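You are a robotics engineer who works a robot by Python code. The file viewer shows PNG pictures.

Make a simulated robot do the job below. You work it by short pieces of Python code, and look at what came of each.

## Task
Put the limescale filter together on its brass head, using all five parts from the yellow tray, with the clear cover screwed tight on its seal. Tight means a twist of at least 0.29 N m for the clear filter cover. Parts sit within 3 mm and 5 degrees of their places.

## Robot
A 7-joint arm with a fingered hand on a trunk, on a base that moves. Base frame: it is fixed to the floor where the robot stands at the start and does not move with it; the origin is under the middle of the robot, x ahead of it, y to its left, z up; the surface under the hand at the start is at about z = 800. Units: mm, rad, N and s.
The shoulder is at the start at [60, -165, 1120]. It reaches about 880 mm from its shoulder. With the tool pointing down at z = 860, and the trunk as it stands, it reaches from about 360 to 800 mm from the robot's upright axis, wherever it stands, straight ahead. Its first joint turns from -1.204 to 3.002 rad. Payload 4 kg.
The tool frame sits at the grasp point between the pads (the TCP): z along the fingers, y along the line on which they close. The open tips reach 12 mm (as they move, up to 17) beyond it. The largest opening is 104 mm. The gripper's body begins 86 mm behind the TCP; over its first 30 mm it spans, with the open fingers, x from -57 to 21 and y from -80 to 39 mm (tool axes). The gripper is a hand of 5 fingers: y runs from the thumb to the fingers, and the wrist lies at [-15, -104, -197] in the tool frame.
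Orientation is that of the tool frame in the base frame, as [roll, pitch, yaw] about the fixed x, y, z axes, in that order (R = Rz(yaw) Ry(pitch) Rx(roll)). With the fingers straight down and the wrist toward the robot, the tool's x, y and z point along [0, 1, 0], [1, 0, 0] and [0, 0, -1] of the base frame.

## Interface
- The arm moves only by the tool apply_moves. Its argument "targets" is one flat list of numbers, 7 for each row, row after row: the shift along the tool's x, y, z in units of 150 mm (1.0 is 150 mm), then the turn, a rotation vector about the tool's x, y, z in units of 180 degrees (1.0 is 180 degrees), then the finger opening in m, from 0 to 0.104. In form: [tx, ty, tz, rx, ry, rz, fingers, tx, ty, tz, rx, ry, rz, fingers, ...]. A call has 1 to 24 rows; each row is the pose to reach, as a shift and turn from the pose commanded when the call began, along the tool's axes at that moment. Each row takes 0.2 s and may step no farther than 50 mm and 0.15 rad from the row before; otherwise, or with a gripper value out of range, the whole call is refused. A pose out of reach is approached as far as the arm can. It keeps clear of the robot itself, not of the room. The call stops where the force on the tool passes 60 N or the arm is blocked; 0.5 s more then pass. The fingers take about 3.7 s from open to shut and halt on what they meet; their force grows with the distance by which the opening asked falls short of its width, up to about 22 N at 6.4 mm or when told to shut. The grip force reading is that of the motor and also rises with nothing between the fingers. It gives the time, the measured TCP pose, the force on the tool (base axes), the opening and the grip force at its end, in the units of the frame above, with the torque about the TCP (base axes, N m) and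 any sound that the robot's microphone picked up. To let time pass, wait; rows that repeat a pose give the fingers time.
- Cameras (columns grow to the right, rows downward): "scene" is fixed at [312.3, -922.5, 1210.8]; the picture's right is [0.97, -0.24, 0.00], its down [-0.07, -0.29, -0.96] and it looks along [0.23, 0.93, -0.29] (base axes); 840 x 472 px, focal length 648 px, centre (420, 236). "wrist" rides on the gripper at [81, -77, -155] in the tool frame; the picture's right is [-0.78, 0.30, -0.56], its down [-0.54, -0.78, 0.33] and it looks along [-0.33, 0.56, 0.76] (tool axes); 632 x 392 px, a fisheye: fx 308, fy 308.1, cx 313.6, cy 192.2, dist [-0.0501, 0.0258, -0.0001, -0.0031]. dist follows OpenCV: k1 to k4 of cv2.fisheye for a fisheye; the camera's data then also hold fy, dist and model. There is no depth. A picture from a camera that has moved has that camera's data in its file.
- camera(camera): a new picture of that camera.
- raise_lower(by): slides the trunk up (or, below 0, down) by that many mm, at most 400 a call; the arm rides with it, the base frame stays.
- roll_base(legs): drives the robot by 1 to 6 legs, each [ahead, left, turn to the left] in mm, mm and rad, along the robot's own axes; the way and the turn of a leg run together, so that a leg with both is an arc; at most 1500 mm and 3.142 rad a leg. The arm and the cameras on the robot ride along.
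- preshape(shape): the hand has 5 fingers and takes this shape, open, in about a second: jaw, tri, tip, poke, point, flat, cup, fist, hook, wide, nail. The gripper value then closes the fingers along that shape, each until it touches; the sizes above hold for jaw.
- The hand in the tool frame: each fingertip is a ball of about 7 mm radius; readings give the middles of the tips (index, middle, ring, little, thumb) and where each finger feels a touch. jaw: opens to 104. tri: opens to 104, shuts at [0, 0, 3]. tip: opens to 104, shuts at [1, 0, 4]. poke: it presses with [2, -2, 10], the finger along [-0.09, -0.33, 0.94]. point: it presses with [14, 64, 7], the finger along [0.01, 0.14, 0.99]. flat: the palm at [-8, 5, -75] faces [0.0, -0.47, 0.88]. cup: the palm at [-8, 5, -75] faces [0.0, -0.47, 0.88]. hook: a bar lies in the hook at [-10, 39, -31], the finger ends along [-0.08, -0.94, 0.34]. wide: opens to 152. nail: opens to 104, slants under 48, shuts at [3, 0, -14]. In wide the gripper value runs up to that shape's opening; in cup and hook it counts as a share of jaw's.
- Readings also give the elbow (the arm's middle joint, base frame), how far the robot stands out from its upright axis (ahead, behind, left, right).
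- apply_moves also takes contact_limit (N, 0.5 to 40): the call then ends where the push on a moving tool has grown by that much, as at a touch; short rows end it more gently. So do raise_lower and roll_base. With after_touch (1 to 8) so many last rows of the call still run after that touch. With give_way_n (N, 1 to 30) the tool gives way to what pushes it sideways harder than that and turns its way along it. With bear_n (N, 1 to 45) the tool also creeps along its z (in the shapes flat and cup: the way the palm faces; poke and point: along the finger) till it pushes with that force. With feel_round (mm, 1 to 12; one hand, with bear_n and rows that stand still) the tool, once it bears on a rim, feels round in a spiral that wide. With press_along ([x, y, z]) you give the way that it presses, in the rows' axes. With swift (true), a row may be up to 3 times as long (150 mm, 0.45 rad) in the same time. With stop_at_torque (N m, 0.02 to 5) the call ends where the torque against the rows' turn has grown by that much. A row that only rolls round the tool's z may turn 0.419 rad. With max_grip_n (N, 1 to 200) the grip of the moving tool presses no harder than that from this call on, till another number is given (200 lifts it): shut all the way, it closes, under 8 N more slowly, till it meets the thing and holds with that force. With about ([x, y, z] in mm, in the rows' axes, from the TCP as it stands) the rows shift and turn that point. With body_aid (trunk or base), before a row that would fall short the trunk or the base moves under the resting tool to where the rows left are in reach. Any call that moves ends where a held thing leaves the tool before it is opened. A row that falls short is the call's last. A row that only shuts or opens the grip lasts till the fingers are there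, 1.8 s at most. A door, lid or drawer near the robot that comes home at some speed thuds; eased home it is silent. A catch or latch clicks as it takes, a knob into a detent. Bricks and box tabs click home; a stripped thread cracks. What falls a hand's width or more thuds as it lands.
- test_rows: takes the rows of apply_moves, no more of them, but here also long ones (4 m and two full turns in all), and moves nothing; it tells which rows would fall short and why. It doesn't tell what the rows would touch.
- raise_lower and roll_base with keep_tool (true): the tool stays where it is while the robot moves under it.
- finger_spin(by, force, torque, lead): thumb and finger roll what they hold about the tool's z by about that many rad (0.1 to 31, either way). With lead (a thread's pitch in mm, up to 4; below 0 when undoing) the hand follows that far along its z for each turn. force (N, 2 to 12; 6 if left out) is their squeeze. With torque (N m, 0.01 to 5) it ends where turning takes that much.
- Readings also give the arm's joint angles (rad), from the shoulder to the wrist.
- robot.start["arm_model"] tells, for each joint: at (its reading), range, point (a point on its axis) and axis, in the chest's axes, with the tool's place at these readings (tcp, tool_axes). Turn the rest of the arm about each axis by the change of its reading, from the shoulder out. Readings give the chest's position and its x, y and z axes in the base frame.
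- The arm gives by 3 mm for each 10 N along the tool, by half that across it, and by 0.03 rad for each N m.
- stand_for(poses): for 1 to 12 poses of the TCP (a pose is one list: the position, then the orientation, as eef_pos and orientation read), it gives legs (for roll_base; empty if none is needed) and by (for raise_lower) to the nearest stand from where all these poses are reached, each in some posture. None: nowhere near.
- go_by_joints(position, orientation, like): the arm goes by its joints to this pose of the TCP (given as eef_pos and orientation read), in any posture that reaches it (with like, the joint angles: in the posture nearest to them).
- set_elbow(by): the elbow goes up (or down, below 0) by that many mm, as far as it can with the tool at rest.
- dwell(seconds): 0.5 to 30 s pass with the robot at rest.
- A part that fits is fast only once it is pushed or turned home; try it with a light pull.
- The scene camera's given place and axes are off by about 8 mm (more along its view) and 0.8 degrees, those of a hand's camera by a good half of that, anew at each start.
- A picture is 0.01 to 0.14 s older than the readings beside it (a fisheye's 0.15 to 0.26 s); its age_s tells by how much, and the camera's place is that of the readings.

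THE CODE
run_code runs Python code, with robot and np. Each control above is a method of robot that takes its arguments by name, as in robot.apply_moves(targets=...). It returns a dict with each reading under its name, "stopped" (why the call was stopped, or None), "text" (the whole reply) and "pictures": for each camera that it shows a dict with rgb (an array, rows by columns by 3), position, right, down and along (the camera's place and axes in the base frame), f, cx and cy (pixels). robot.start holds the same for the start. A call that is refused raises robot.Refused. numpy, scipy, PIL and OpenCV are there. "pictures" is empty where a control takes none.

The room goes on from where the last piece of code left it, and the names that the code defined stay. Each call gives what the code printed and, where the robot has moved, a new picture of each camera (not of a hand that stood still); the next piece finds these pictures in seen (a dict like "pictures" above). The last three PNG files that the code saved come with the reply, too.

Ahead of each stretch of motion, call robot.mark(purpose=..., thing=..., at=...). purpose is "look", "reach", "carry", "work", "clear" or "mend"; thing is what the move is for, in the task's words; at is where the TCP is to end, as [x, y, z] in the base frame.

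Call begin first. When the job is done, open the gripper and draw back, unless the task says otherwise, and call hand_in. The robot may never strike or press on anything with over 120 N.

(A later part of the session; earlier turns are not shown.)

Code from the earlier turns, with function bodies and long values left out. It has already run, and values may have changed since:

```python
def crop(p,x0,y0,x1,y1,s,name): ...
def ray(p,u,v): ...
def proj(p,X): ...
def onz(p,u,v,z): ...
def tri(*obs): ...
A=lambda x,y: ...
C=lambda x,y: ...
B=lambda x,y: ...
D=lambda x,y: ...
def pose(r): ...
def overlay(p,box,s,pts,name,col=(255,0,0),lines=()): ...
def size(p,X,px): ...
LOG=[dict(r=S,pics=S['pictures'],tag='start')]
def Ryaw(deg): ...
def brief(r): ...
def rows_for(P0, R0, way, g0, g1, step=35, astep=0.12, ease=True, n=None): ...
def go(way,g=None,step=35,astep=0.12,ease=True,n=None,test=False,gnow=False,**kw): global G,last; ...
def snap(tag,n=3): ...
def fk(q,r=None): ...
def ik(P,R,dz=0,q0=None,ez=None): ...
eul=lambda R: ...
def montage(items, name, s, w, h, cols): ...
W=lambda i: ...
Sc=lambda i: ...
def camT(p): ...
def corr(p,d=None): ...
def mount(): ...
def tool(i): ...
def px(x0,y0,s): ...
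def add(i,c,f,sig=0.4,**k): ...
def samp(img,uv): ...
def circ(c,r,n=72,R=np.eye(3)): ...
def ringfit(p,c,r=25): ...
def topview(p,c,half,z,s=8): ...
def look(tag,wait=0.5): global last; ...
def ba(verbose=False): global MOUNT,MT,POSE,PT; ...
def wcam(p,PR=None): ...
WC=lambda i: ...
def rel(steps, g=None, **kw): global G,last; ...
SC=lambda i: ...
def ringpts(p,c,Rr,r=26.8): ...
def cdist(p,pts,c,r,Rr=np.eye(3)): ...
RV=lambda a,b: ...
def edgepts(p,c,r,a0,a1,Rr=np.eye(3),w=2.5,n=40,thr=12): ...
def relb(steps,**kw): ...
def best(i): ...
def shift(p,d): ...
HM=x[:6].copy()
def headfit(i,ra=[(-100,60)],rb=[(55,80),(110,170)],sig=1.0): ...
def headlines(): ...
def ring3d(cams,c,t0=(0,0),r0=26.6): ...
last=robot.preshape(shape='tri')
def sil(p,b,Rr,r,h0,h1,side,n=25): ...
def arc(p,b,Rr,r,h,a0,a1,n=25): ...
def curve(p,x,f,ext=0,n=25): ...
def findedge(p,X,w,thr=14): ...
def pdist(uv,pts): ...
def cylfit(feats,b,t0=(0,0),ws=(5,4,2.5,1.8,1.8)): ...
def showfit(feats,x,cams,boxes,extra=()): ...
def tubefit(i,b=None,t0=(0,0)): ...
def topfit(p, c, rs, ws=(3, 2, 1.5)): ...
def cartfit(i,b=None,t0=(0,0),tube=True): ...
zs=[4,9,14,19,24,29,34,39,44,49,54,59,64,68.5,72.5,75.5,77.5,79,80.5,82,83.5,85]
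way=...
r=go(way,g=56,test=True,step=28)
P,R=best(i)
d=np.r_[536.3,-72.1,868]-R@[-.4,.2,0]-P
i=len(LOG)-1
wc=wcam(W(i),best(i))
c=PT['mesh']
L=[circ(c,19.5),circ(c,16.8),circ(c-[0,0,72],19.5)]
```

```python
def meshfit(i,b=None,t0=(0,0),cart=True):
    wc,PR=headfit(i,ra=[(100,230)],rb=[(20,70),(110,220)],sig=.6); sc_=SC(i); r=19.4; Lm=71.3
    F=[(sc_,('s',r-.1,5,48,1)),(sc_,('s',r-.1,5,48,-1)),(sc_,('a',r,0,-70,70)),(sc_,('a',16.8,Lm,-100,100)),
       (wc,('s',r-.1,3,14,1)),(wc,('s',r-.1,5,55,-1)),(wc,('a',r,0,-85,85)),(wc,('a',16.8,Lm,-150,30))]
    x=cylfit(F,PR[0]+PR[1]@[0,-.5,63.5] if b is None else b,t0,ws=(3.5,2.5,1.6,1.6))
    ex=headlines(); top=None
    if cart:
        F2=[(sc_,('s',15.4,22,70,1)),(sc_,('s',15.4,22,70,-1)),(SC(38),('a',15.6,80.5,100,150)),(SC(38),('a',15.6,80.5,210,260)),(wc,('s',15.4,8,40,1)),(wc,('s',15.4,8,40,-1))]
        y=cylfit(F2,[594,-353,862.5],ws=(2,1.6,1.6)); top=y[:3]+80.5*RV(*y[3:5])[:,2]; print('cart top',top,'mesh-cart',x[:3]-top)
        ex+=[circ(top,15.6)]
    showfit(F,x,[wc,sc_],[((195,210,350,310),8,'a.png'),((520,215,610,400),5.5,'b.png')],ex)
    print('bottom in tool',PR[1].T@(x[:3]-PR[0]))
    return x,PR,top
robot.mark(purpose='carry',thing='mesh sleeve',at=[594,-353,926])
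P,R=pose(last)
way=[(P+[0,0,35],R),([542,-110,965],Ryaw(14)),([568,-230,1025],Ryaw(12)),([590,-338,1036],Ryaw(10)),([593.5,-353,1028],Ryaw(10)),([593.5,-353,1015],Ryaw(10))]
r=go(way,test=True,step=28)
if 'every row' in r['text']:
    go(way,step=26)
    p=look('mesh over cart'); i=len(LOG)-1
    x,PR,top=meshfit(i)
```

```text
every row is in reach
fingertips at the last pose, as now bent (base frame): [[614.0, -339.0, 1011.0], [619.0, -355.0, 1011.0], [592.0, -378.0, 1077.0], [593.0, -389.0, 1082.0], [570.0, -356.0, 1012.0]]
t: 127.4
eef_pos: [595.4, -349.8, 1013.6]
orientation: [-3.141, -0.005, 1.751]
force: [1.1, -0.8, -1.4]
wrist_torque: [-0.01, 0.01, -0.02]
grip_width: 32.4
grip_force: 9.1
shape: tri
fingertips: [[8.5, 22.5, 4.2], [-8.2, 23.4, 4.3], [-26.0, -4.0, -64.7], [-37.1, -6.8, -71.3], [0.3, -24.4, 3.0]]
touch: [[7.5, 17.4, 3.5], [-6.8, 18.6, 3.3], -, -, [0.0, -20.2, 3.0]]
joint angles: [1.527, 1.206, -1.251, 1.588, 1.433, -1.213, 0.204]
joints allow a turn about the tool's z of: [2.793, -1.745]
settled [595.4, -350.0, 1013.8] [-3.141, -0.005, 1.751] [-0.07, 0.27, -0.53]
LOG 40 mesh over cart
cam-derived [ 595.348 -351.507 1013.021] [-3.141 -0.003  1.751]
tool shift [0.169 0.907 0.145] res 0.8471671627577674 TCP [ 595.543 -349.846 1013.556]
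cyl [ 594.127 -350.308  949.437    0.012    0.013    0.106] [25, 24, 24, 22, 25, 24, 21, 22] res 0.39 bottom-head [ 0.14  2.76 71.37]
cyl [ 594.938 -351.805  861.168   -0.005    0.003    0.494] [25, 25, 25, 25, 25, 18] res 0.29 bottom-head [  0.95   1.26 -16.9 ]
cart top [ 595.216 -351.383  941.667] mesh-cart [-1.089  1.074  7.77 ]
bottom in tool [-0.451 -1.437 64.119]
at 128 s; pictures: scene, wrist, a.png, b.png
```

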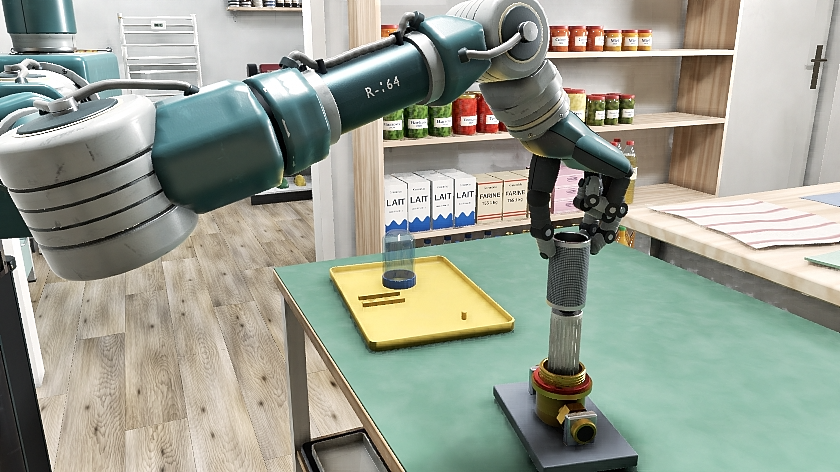

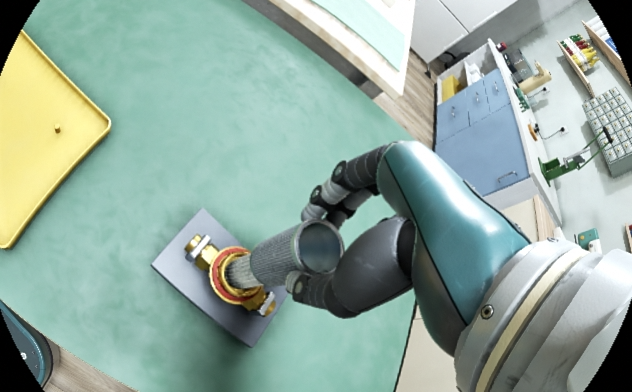

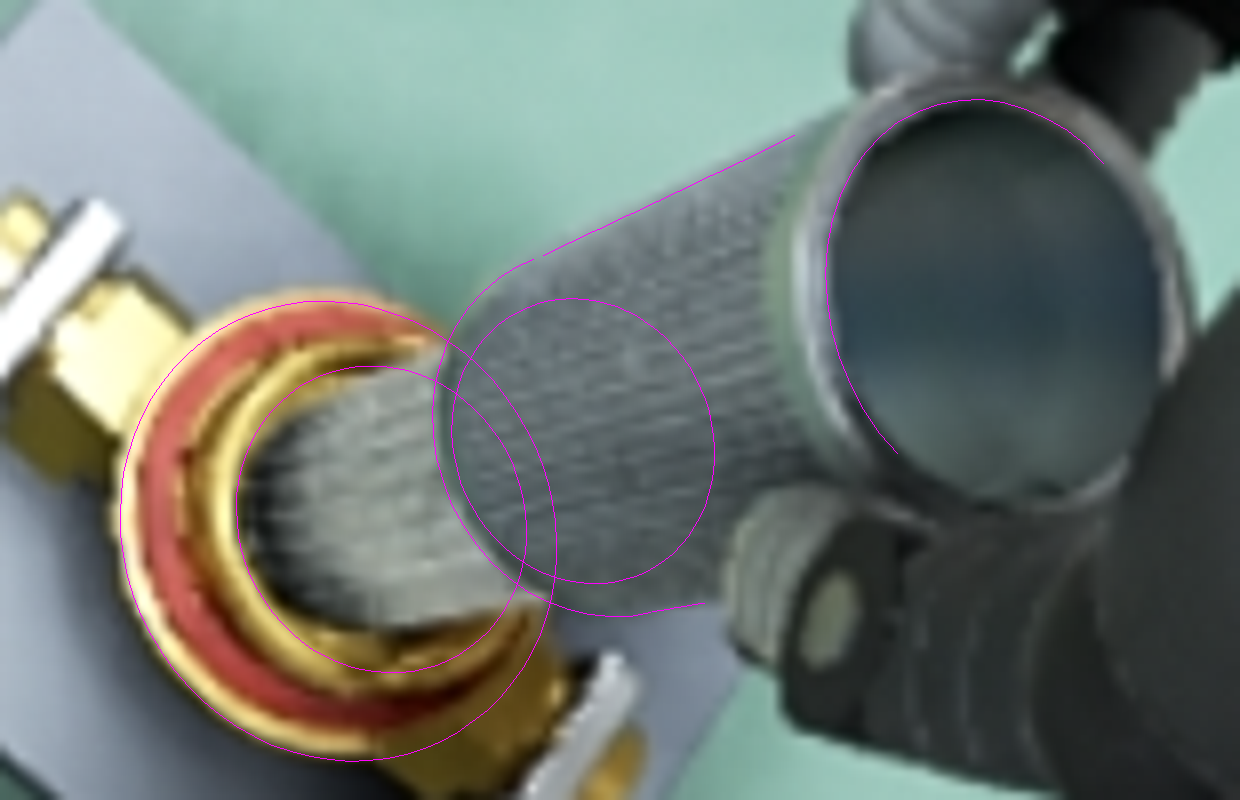

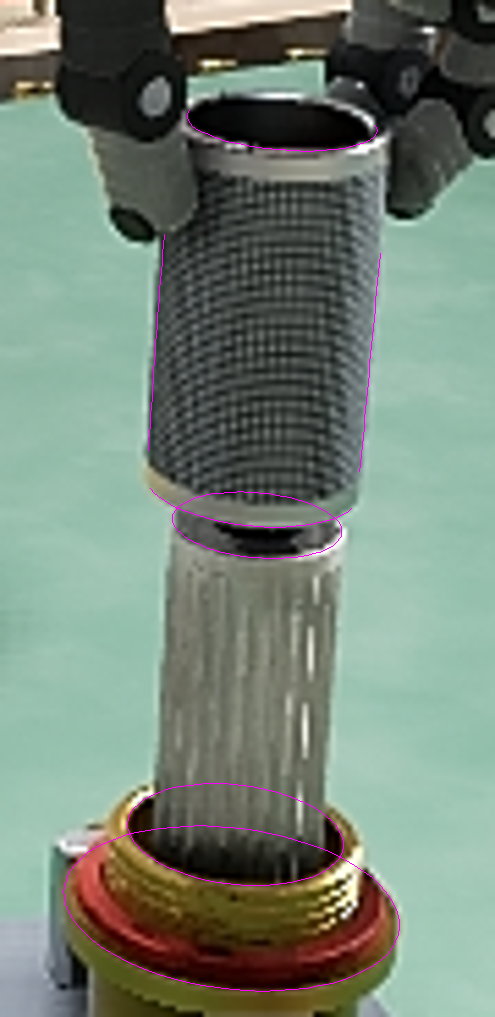

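```python
d=np.array([1.2,-1.1,-4.5,-.012,-.012,0])
relb([d*k for k in(.45,.85,1)],about=[-.4,-1.4,64.1])
p=look('mesh at cart'); i=len(LOG)-1
x,PR,top=meshfit(i,b=[595,-351.5,945])
```

```text
t: 128.9
eef_pos: [595.8, -352.8, 1009.5]
orientation: [3.131, 0.009, 1.751]
force: [0.0, -0.6, -0.2]
wrist_torque: [0.0, 0.0, -0.01]
grip_width: 32.1
grip_force: 9.1
shape: tri
fingertips: [[7.6, 22.3, 3.4], [-8.0, 23.2, 4.1], [-26.0, -4.0, -64.7], [-37.1, -6.8, -71.3], [0.8, -24.9, 3.3]]
touch: [[7.0, 17.6, 3.1], [-7.0, 17.8, 3.4], -, -, [-0.5, -20.1, 2.8]]
joint angles: [1.518, 1.213, -1.255, 1.602, 1.414, -1.196, 0.209]
joints allow a turn about the tool's z of: [2.793, -1.745]
settled [596.1, -352.8, 1009.4] [3.131, 0.009, 1.751] [-0.13, -0.41, -0.63]
LOG 41 mesh at cart
cam-derived [ 596.053 -351.979 1009.272] [3.13  0.009 1.751]
tool shift [0.288 1.275 0.15 ] res 0.9233055914295816 TCP [ 596.365 -351.115 1009.486]
cyl [ 595.759 -351.958  945.77     0.005   -0.005    0.192] [25, 24, 24, 23, 25, 25, 21, 22] res 0.41 bottom-head [ 1.77  1.11 67.7 ]
cyl [ 594.809 -352.093  861.187   -0.01     0.006    0.484] [25, 24, 25, 25, 25, 19] res 0.28 bottom-head [  0.82   0.97 -16.88]
cart top [ 595.267 -351.283  941.682] mesh-cart [ 0.492 -0.675  4.088]
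bottom in tool [-0.138 -1.457 63.707]
at 129 s; pictures: scene, wrist, a.png, b.png
```

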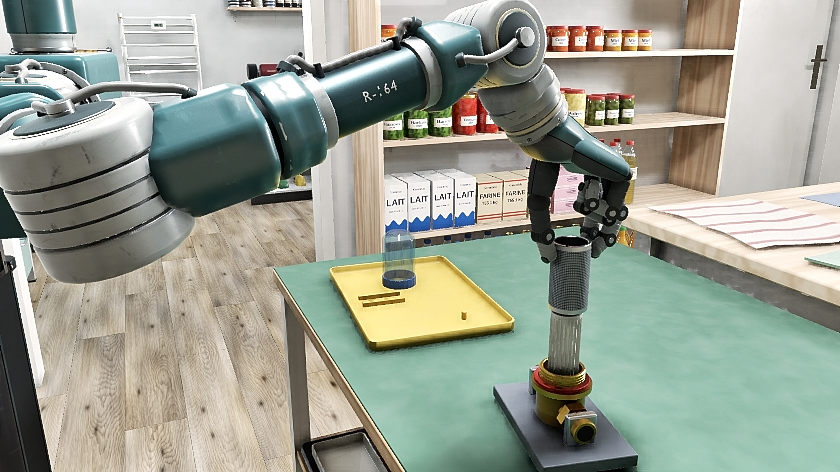

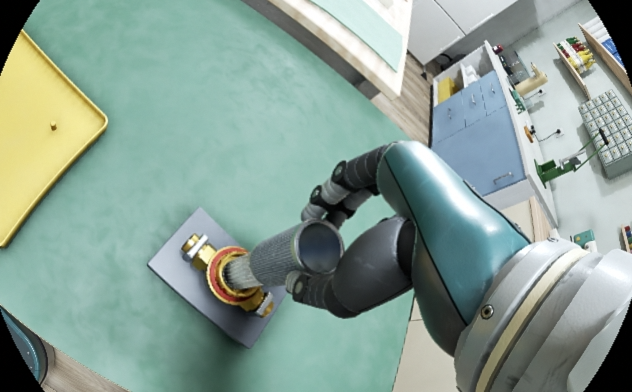

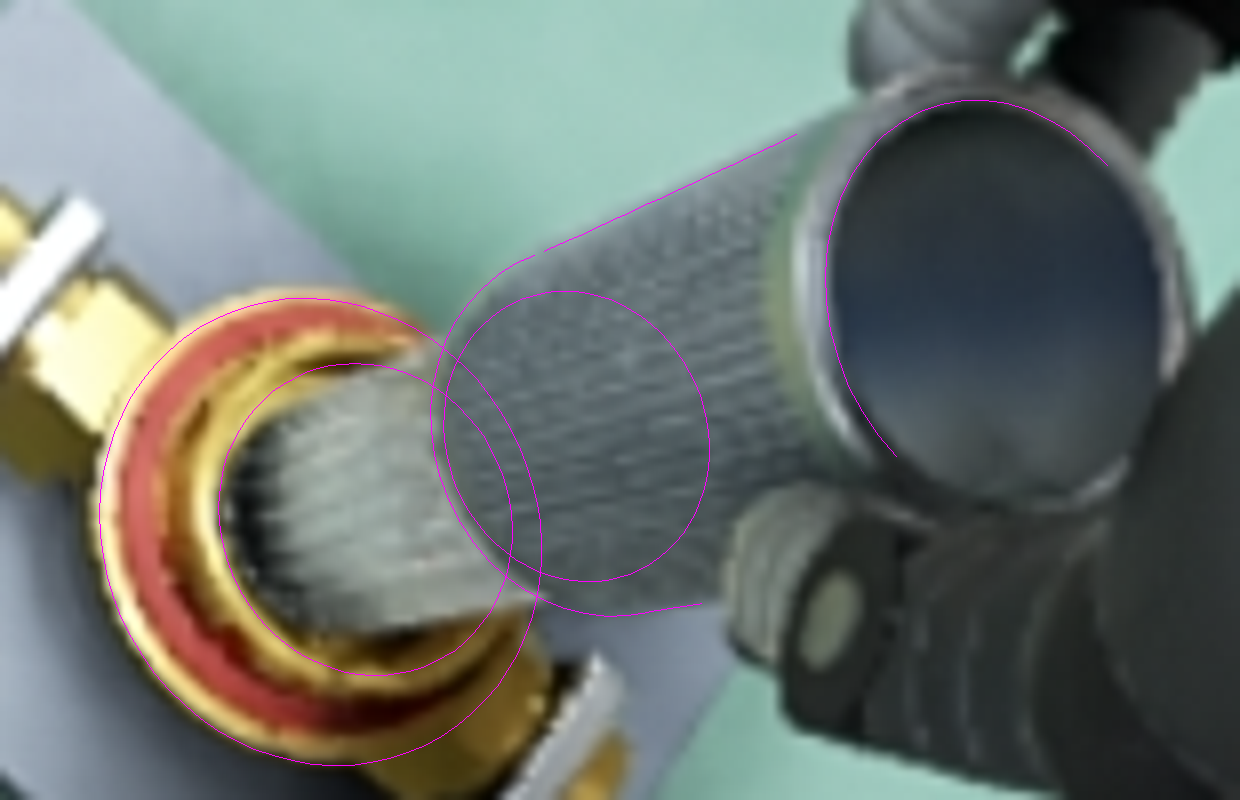

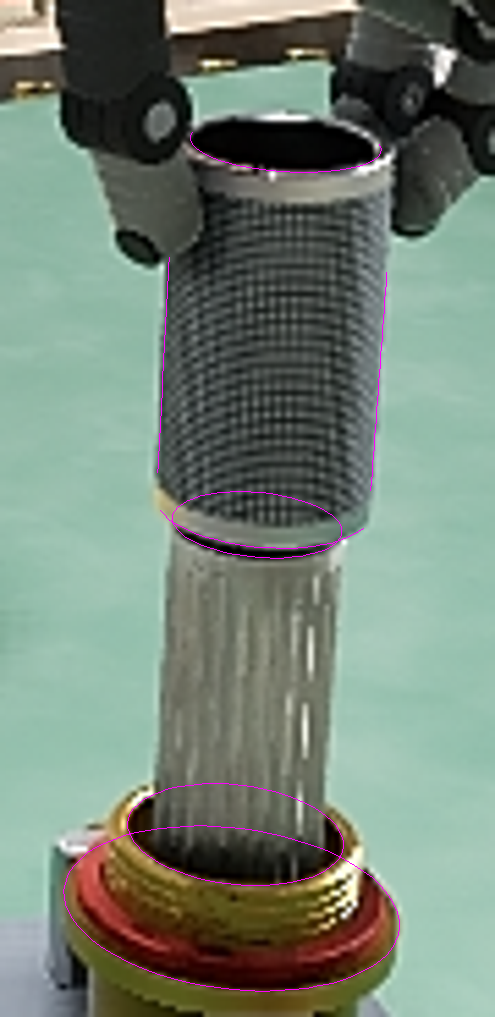

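```python
zs=[1,2.2,3.4,4.6,6,8,11,16,21,26,31,36,41,46,51,56,60,62.5]
relb([(-.45-.6*np.clip((z-10)/40,0,1),.5-1.2*np.clip((z-10)/40,0,1),-z) for z in zs],contact_limit=3)
p=look('mesh on'); i=len(LOG)-1
x,PR,top=meshfit(i,cart=last['eef_pos'][2]>1000)
```

```text
t: 133.4
eef_pos: [593.5, -354.6, 947.5]
orientation: [3.132, 0.009, 1.751]
force: [-0.2, -0.8, -0.1]
wrist_torque: [0.03, 0.01, -0.03]
grip_width: 31.8
grip_force: 9.0
shape: tri
fingertips: [[7.6, 22.3, 3.4], [-9.0, 23.5, 4.6], [-26.0, -4.0, -64.7], [-37.1, -6.8, -71.3], [0.4, -25.1, 2.8]]
touch: [[6.7, 16.9, 4.0], [-7.3, 19.6, 3.9], -, -, [0.3, -19.9, 3.4]]
joint angles: [1.436, 1.25, -1.335, 1.639, 1.381, -1.04, 0.232]
joints allow a turn about the tool's z of: [3.142, -1.92]
settled [593.7, -354.4, 947.4] [3.131, 0.009, 1.751] [0.14, 0.07, -0.74]
LOG 42 mesh on
cam-derived [ 592.363 -354.078  948.577] [3.129 0.009 1.75 ]
tool shift [0.215 1.613 0.707] res 1.0737715493472897 TCP [ 593.247 -352.626  948.696]
cyl [ 591.348 -352.961  884.693    0.029    0.027    0.647] [25, 24, 24, 19, 23, 18, 17, 20] res 0.59 bottom-head [-2.64  0.1   6.62]
bottom in tool [ 0.584 -2.655 63.973]
at 134 s; pictures: scene, wrist, a.png, b.png
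```

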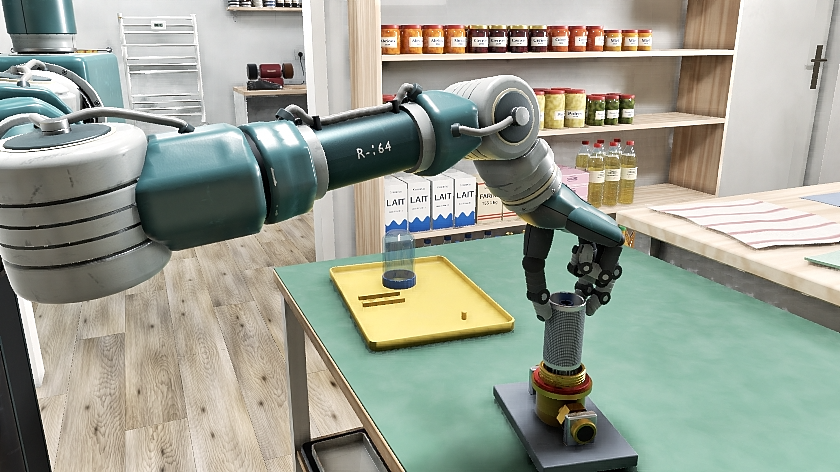

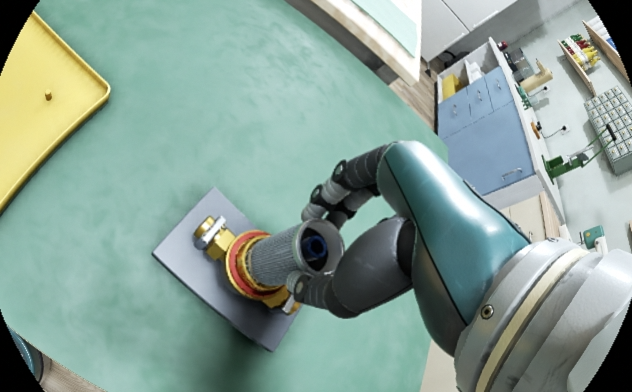

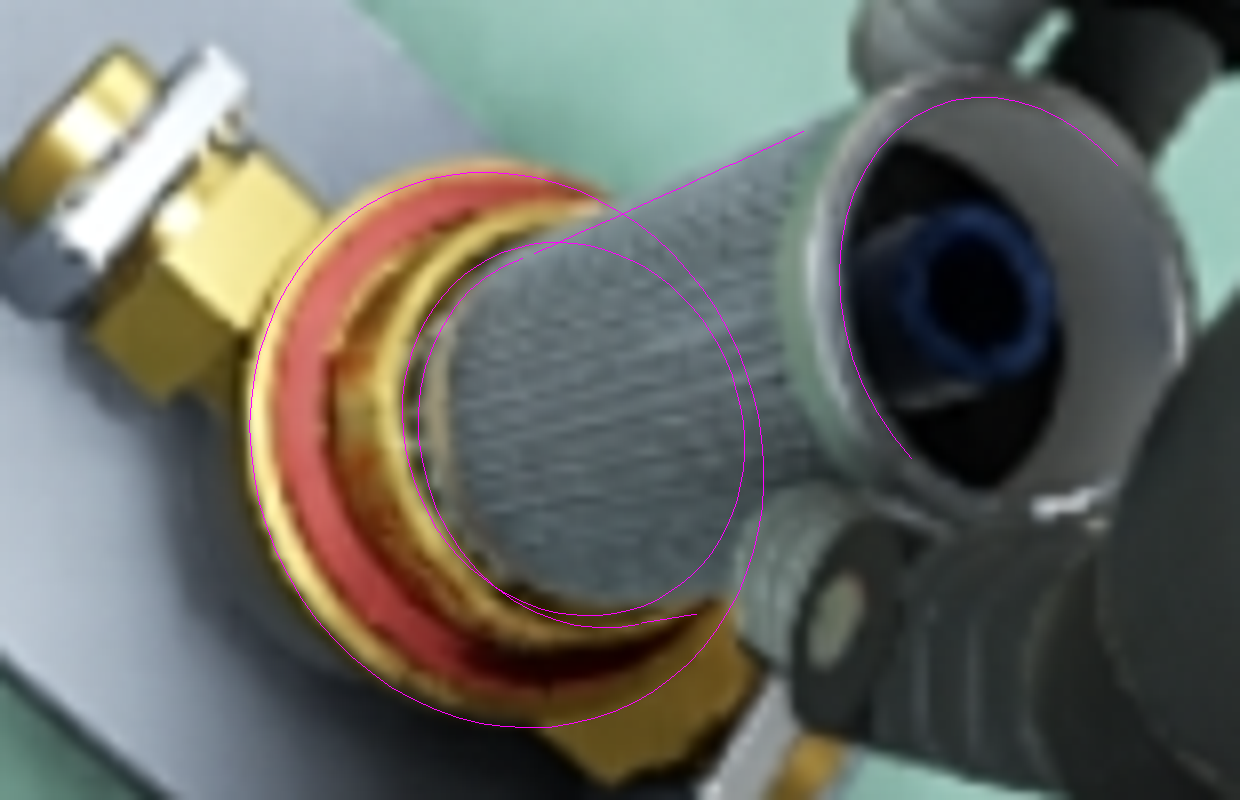

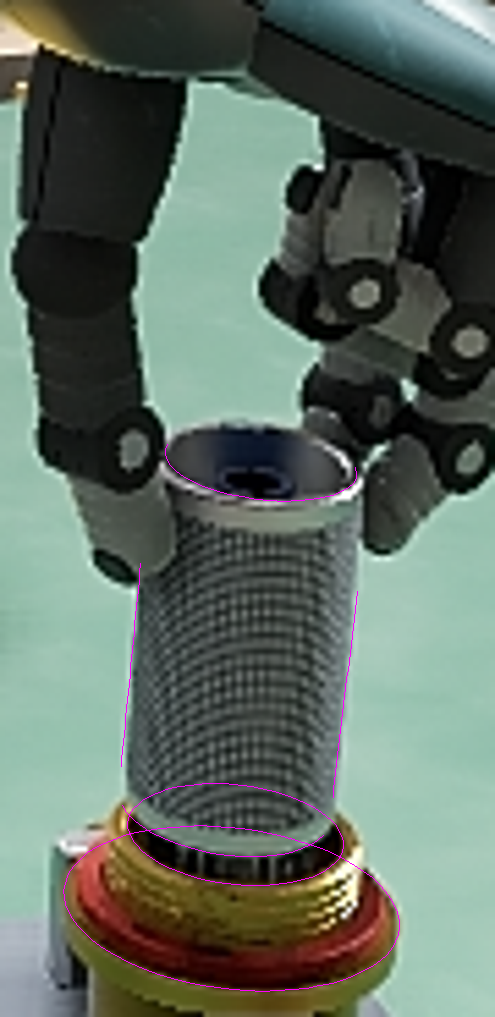

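```python
def plate_edges():
    p1,p2,p3=PT['p1'].copy(),PT['p2'].copy(),PT['p3'].copy(); return p1,p2,p3,p1+p3-p2
wc,PR=headfit(i,ra=[],rb=[(105,215)],sig=.8)
rg=ring3d([wc,SC(i)],[594,-353,864.7]); print(rg[:3]-HM[:3])
w22,_=headfit(22,ra=[(-20,170)],rb=[(105,170)]); print(ring3d([w22,SC(22)],[594,-353,864.7])[:3]-HM[:3])
sc_=SC(i); r=19.55; Lm=71.3
F=[(sc_,('s',r-.1,8,48,1)),(sc_,('s',r-.1,8,48,-1)),(sc_,('a',r,0,-70,70)),(sc_,('a',16.9,Lm,-100,100)),(wc,('s',r-.1,10,55,-1)),(wc,('a',r,3,-75,75)),(wc,('a',16.9,Lm,-60,60))]
x=cylfit(F,PR[0]+PR[1]@[-.2,-1.45,63.7],ws=(1.5,1.2,1.2))
showfit(F,x,[wc,sc_],[((215,220,305,310),12,'a.png'),((525,335,605,400),12,'b.png')],headlines()+[circ(x[:3],r)])
```

```text
tool shift [-0.097  0.543 -0.094] res 0.3680813419538565 TCP [ 592.935 -353.696  947.894]
ring [ 594.233 -352.057  865.899    0.085   -0.025   26.602] [39, 30] 0.2949608586153983
[  0.244   1.006 -12.172]
tool shift [-1.079  0.359 -0.199] res 0.3964837816445225 TCP [ 595.065 -346.718  922.183]
ring [ 593.728 -352.36   865.708    0.072   -0.01    26.603] [36, 33] 0.2560645268064667
[ -0.261   0.703 -12.363]
cyl [ 591.98  -353.194  884.759    0.027    0.009    0.157] [25, 24, 24, 20, 17, 10, 9] res 0.32 bottom-head [-2.01 -0.13  6.69]
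at 134 s; pictures: a.png, b.png
```

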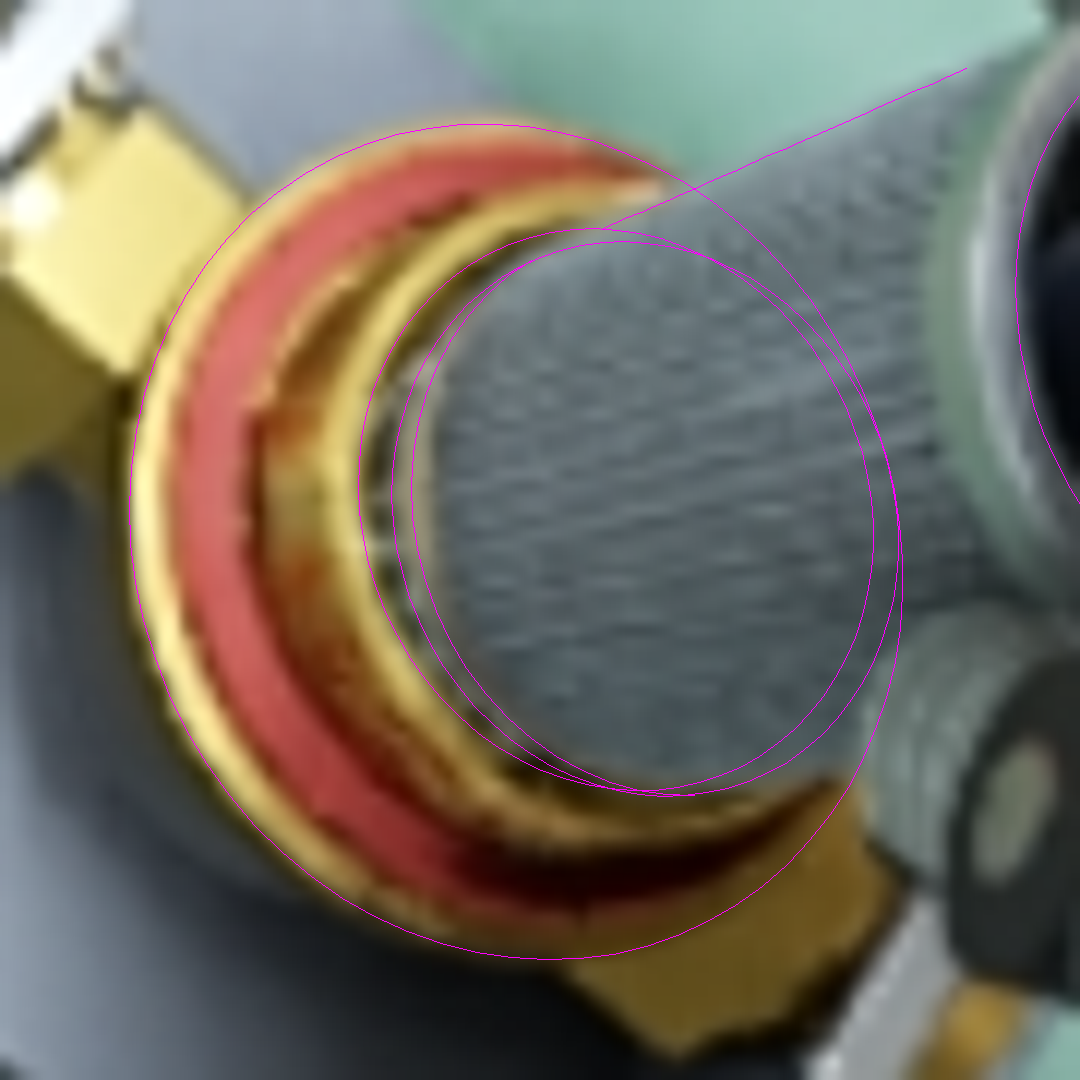

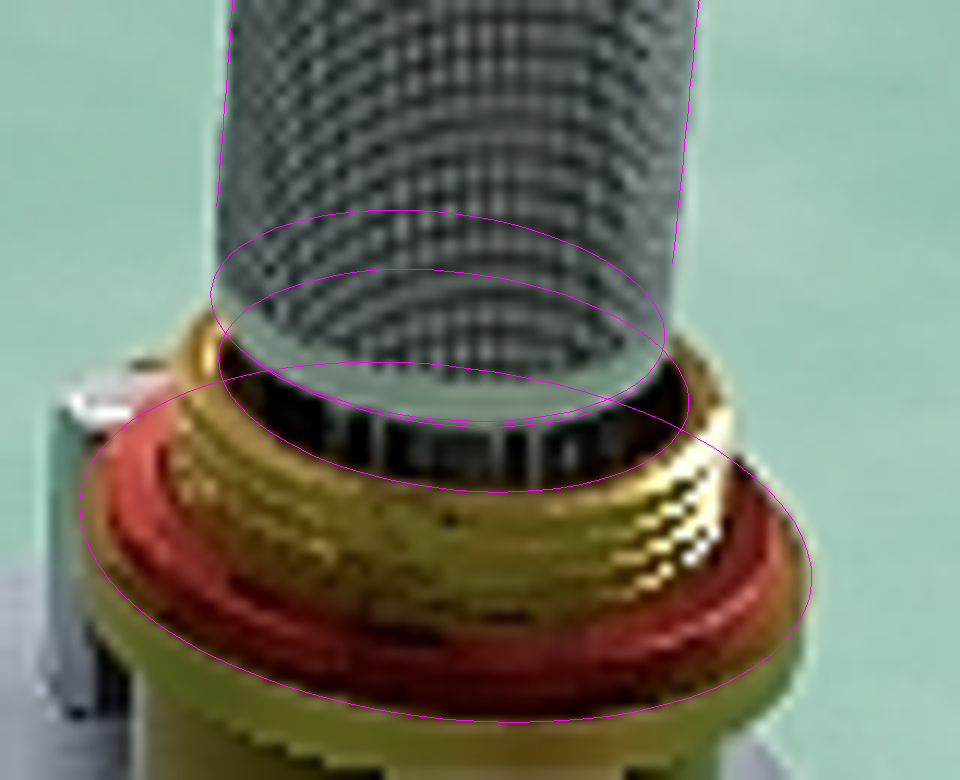

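```python
zs=[1.5,3.2,4.6,5.8,7,8.2,10,13,16.5,19,20.5,22,23.3,24.6,26,27.3]
relb([(1.7*min(1,z/3),.2,-z,-.015*min(1,z/4),-.005*min(1,z/4),0) for z in zs],about=[0,-1.5,63.7],contact_limit=3)
p=look('mesh down'); i=len(LOG)-1
crop(W(i),200,190,370,320,7,'a.png'); crop(Sc(i),500,260,630,420,6,'b.png')
overlay(SC(38),(520,350,605,410),12,[],'c.png',(0,255,255),[circ([594,-353,864.7],26.6)])
```

```text
t: 137.6
eef_pos: [595.3, -352.0, 925.9]
orientation: [3.13, 0.022, 1.751]
force: [-0.2, -0.4, 1.3]
wrist_torque: [0.01, 0.02, -0.01]
grip_width: 32.7
grip_force: 9.4
shape: tri
fingertips: [[7.6, 22.3, 3.4], [-8.5, 23.4, 4.4], [-26.0, -4.0, -64.7], [-37.1, -6.8, -71.3], [0.4, -25.1, 2.8]]
touch: [[6.9, 17.2, 3.8], [-6.7, 19.2, 4.6], -, -, [-1.2, -19.5, 3.0]]
joint angles: [1.395, 1.241, -1.346, 1.644, 1.335, -0.995, 0.255]
joints allow a turn about the tool's z of: [3.316, -1.92]
stopped in row 15: the force on the tool changed by as much as was asked; the commanded pose now lies on the row's line, as far along as the tool got
settled [595.2, -352.0, 926.0] [3.13, 0.022, 1.751] [0.01, -0.72, 0.89]
LOG 43 mesh down
cam-derived [ 595.365 -351.636  926.106] [3.129 0.023 1.75 ]
at 138 s; pictures: scene, wrist, a.png, b.png, c.png
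```

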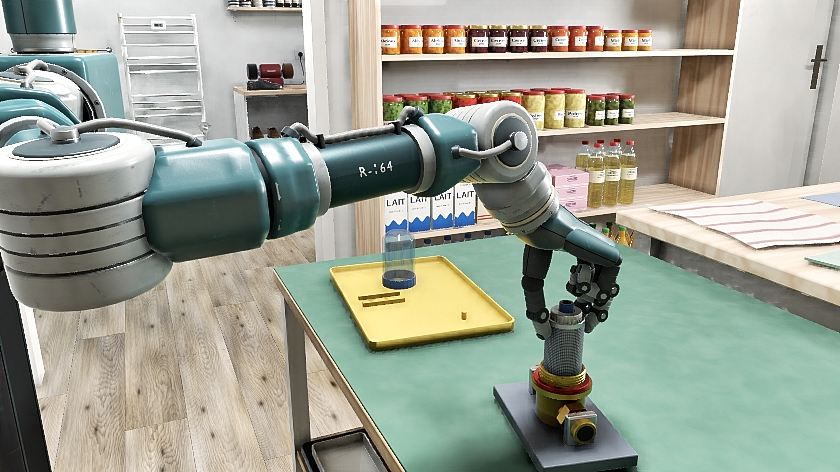

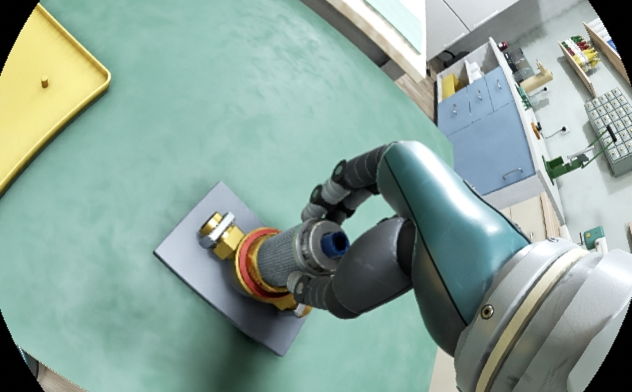

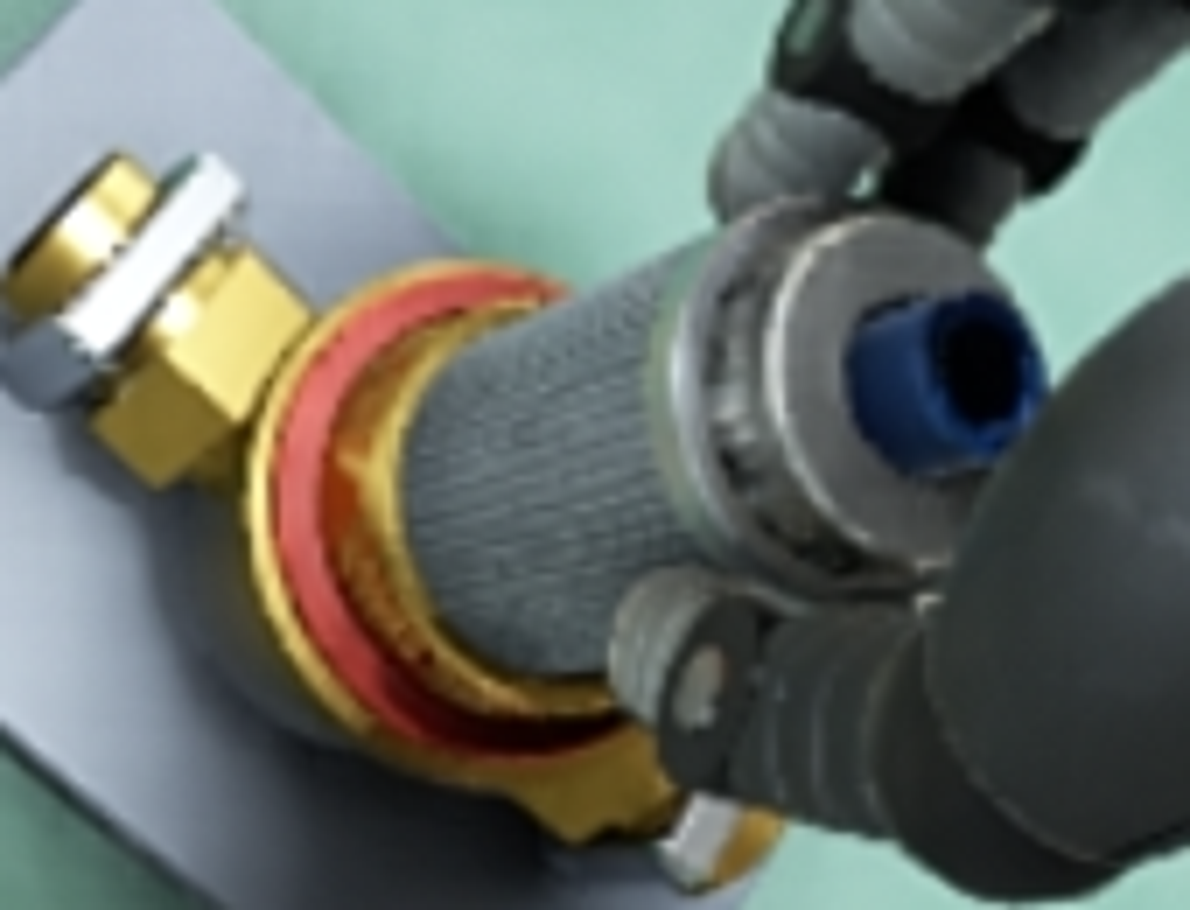

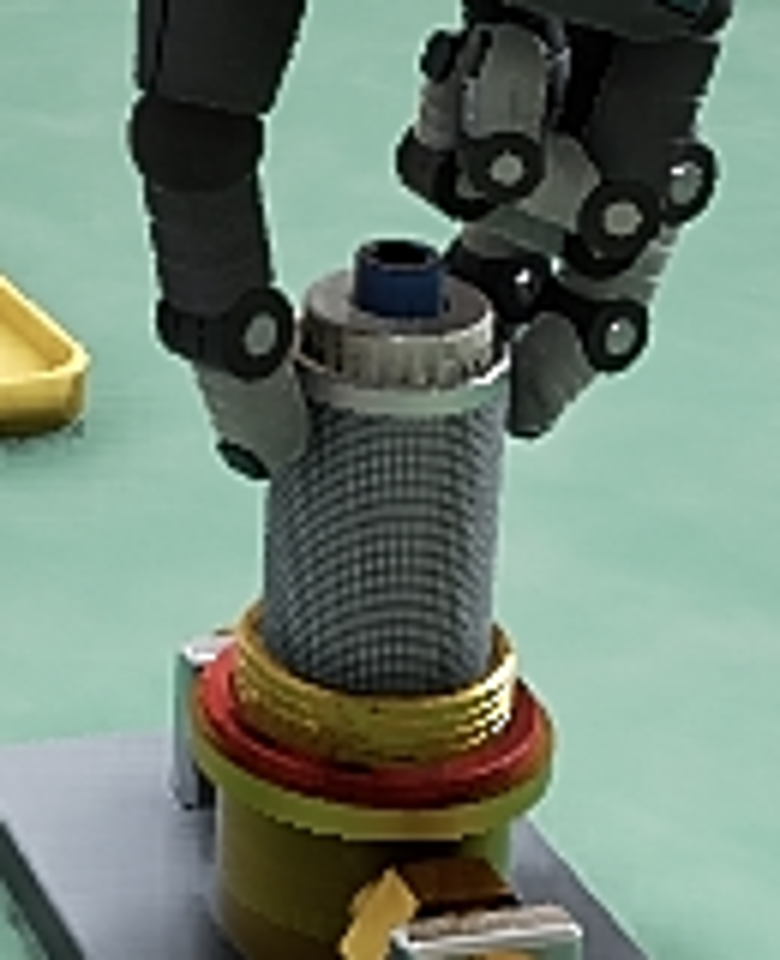

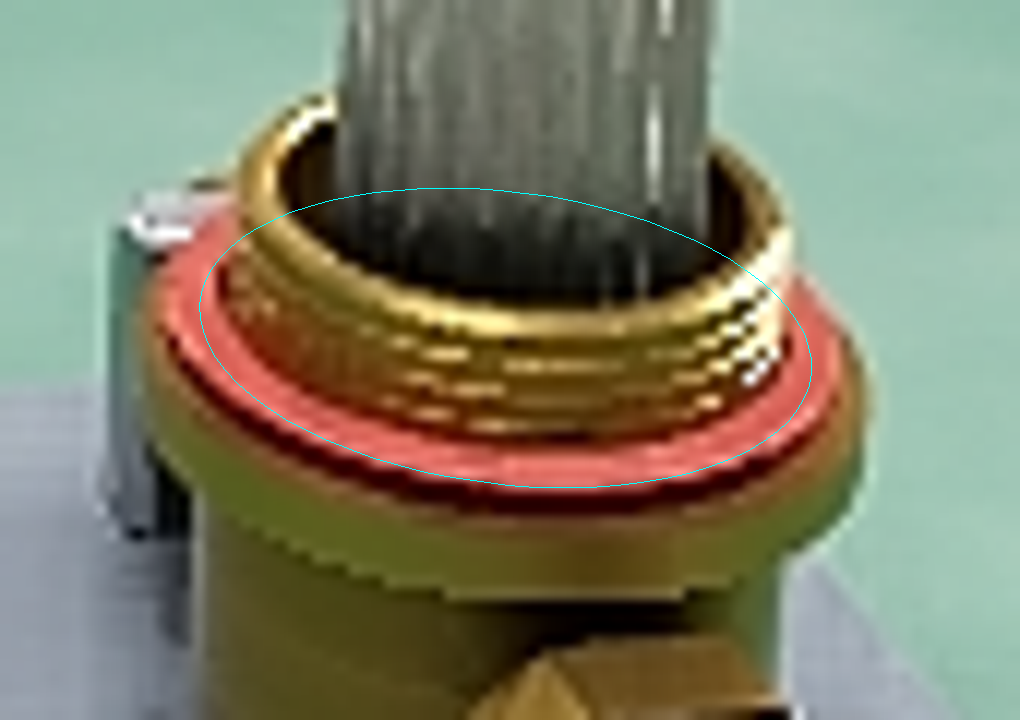

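```python
cams=[SC(43),wcam(W(38),best(38)),wcam(W(6),best(6))]
c0=tri((SC(0),320+476/6,215+362/6),(WC(0),260/6,15+330/6))[0]; print(c0)
r=29
F=[(cams[0],('a',r,0,-70,70)),(cams[0],('s',r,2,13,1)),(cams[0],('s',r,2,13,-1)),(cams[1],('a',r,0,-70,70)),(cams[2],('a',r,0,-80,80))]
x=cylfit(F,[c0[0],c0[1],804.5])
CV=np.r_[x[:2],804.5]; r+=x[5]
L=[circ(CV,r),circ(CV+[0,0,16],r),circ(CV+[0,0,16],24.5),circ(CV+[0,0,85],27.5),circ(CV+[0,0,97],18)]
overlay(cams[0],(370,215,430,300),11,[],'a.png',(255,0,255),L)
overlay(cams[1],(50,30,170,170),7,[],'b.png',(255,0,255),L)
crop(cams[0],370,215,430,300,11,'c.png')
```

```text
[517.3 114.3 820.4]
cyl [516.929 115.999 805.093  -0.004   0.005   0.215] [25, 23, 25, 25, 25] res 0.37 bottom-head [-77.06 469.06 -72.98]
at 138 s; pictures: a.png, b.png, c.png
```

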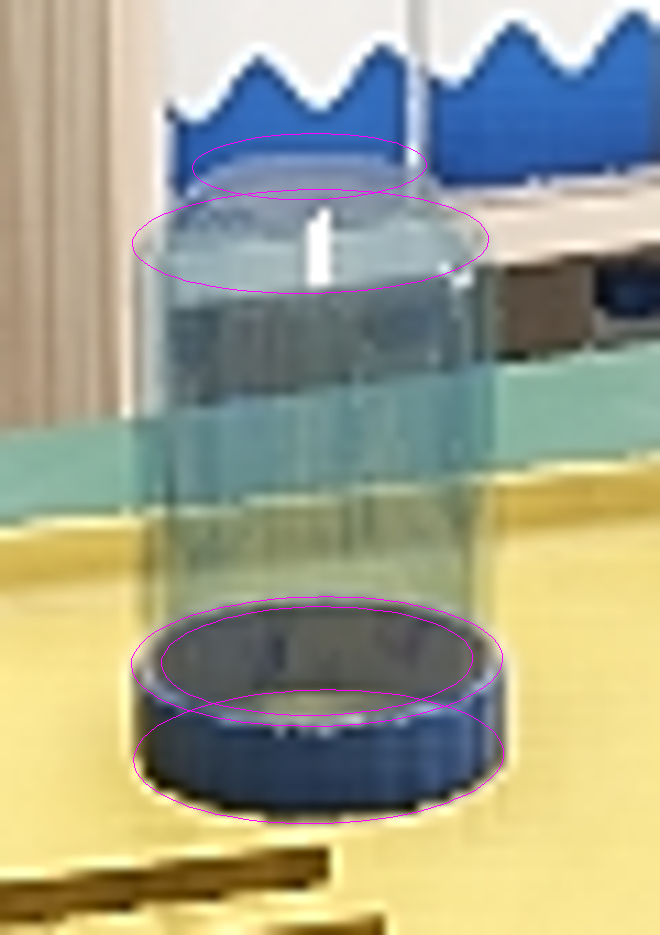

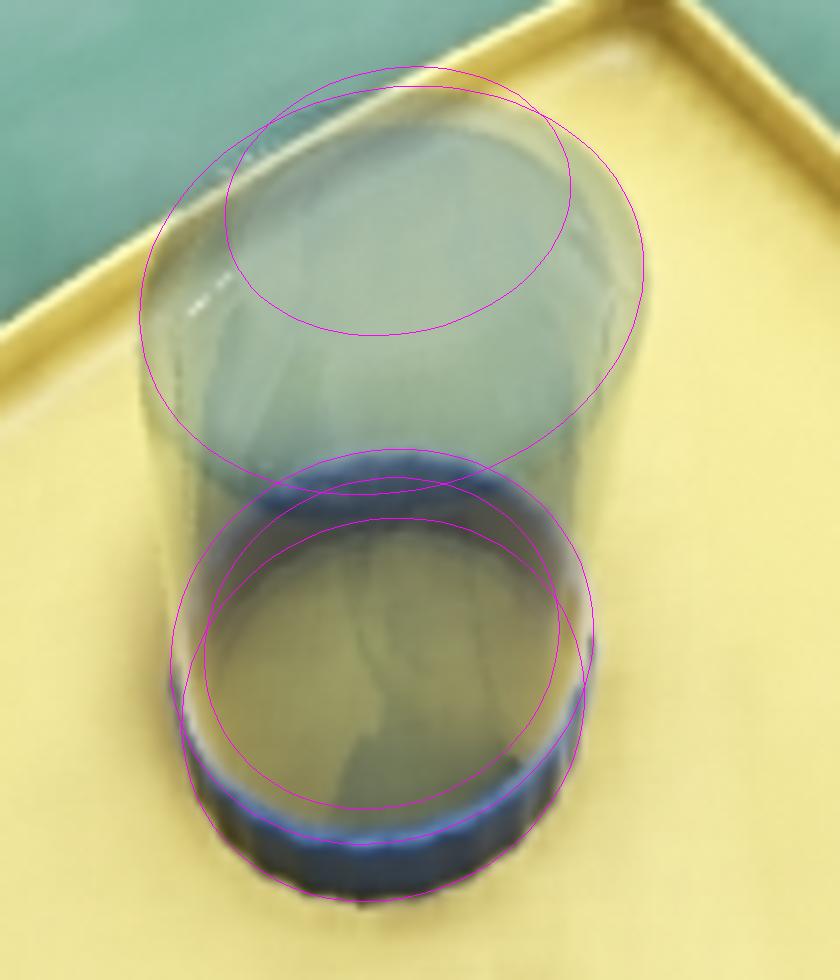

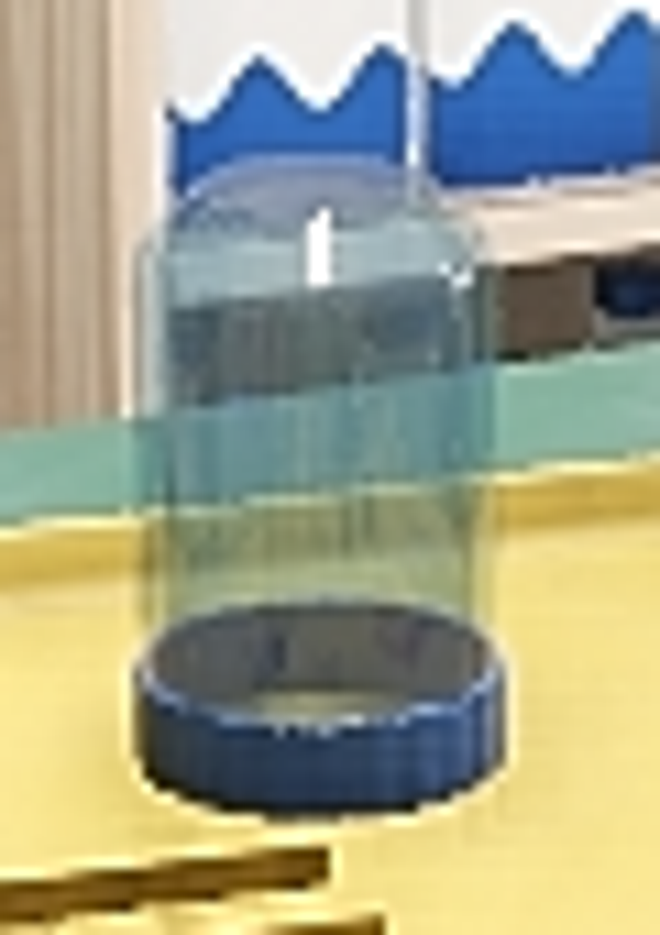

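```python
robot.mark(purpose='clear',thing='mesh sleeve',at=[595,-352,975])
rel([(0,0,0)],g=54)
robot.mark(purpose='reach',thing='clear filter cover',at=[517,116,880])
P,R=pose(last)
way=[(P+[0,0,48],R),([590,-315,990],Ryaw(13)),([552,-90,975],Ryaw(35)),([521,95,945],Ryaw(53)),([517,116,924],Ryaw(55))]
r=go(way,g=74,test=True,step=32)
if 'every row' in r['text']:
    go(way,g=74,step=32)
    p=look('over cover'); i=len(LOG)-1
    wc=wcam(W(i),best(i)); r=29.2
    F=[(SC(43),('a',r,0,-70,70)),(SC(43),('s',r,2,13,1)),(SC(43),('s',r,2,13,-1)),(wc,('a',r,0,-80,70))]
    x=cylfit(F,CV,ws=(3,2,1.6))
    L=[circ(CV,r),circ(CV+[0,0,16],r),circ(CV+[0,0,82],28)]
    overlay(wc,(200,150,390,330),5,[],'a.png',(255,0,255),L)
    crop(Sc(i),500,270,630,420,6,'b.png')
```

```text
t: 139.8
eef_pos: [595.3, -351.9, 925.7]
orientation: [3.13, 0.022, 1.751]
force: [-0.4, 0.7, 0.7]
mean force: [-0.06, 0.15, 0.43]
wrist_torque: [0.0, 0.02, -0.04]
grip_width: 54.3
grip_force: 0.1
shape: tri
fingertips: [[9.0, 34.6, 3.5], [-8.6, 34.5, 4.4], [-25.5, -6.9, -57.0], [-36.8, -8.7, -62.7], [-0.2, -35.0, 3.7]]
joint angles: [1.393, 1.243, -1.347, 1.646, 1.335, -0.993, 0.257]
joints allow a turn about the tool's z of: [3.316, -1.92]
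every row is in reach
fingertips at the last pose, as now bent (base frame): [[531.0, 149.0, 916.0], [546.0, 139.0, 917.0], [535.0, 97.0, 978.0], [544.0, 89.0, 984.0], [499.0, 88.0, 918.0]]
t: 144.5
eef_pos: [519.0, 115.4, 920.0]
orientation: [-3.137, 0.005, 2.529]
force: [-0.4, 0.5, -0.5]
wrist_torque: [-0.02, -0.01, -0.04]
grip_width: 74.8
grip_force: 0.0
shape: tri
fingertips: [[9.1, 44.3, 4.3], [-8.6, 44.2, 4.0], [-24.2, -7.3, -56.2], [-37.1, -9.8, -61.8], [-0.3, -45.5, 2.6]]
joint angles: [1.436, 0.405, -1.424, 1.768, 1.203, -1.098, 0.44]
joints allow a turn about the tool's z of: [2.967, -2.967]
settled [519.1, 115.4, 920.3] [-3.139, 0.005, 2.529] [0.11, -0.04, -0.09]
LOG 44 over cover
cam-derived [518.587 114.997 920.456] [-3.136  0.003  2.527]
cyl [516.79  114.286 805.009  -0.029   0.005   0.101] [25, 25, 25, 22] res 0.18 bottom-head [-77.2  467.35 -73.06]
at 145 s; pictures: scene, wrist, a.png, b.png
```

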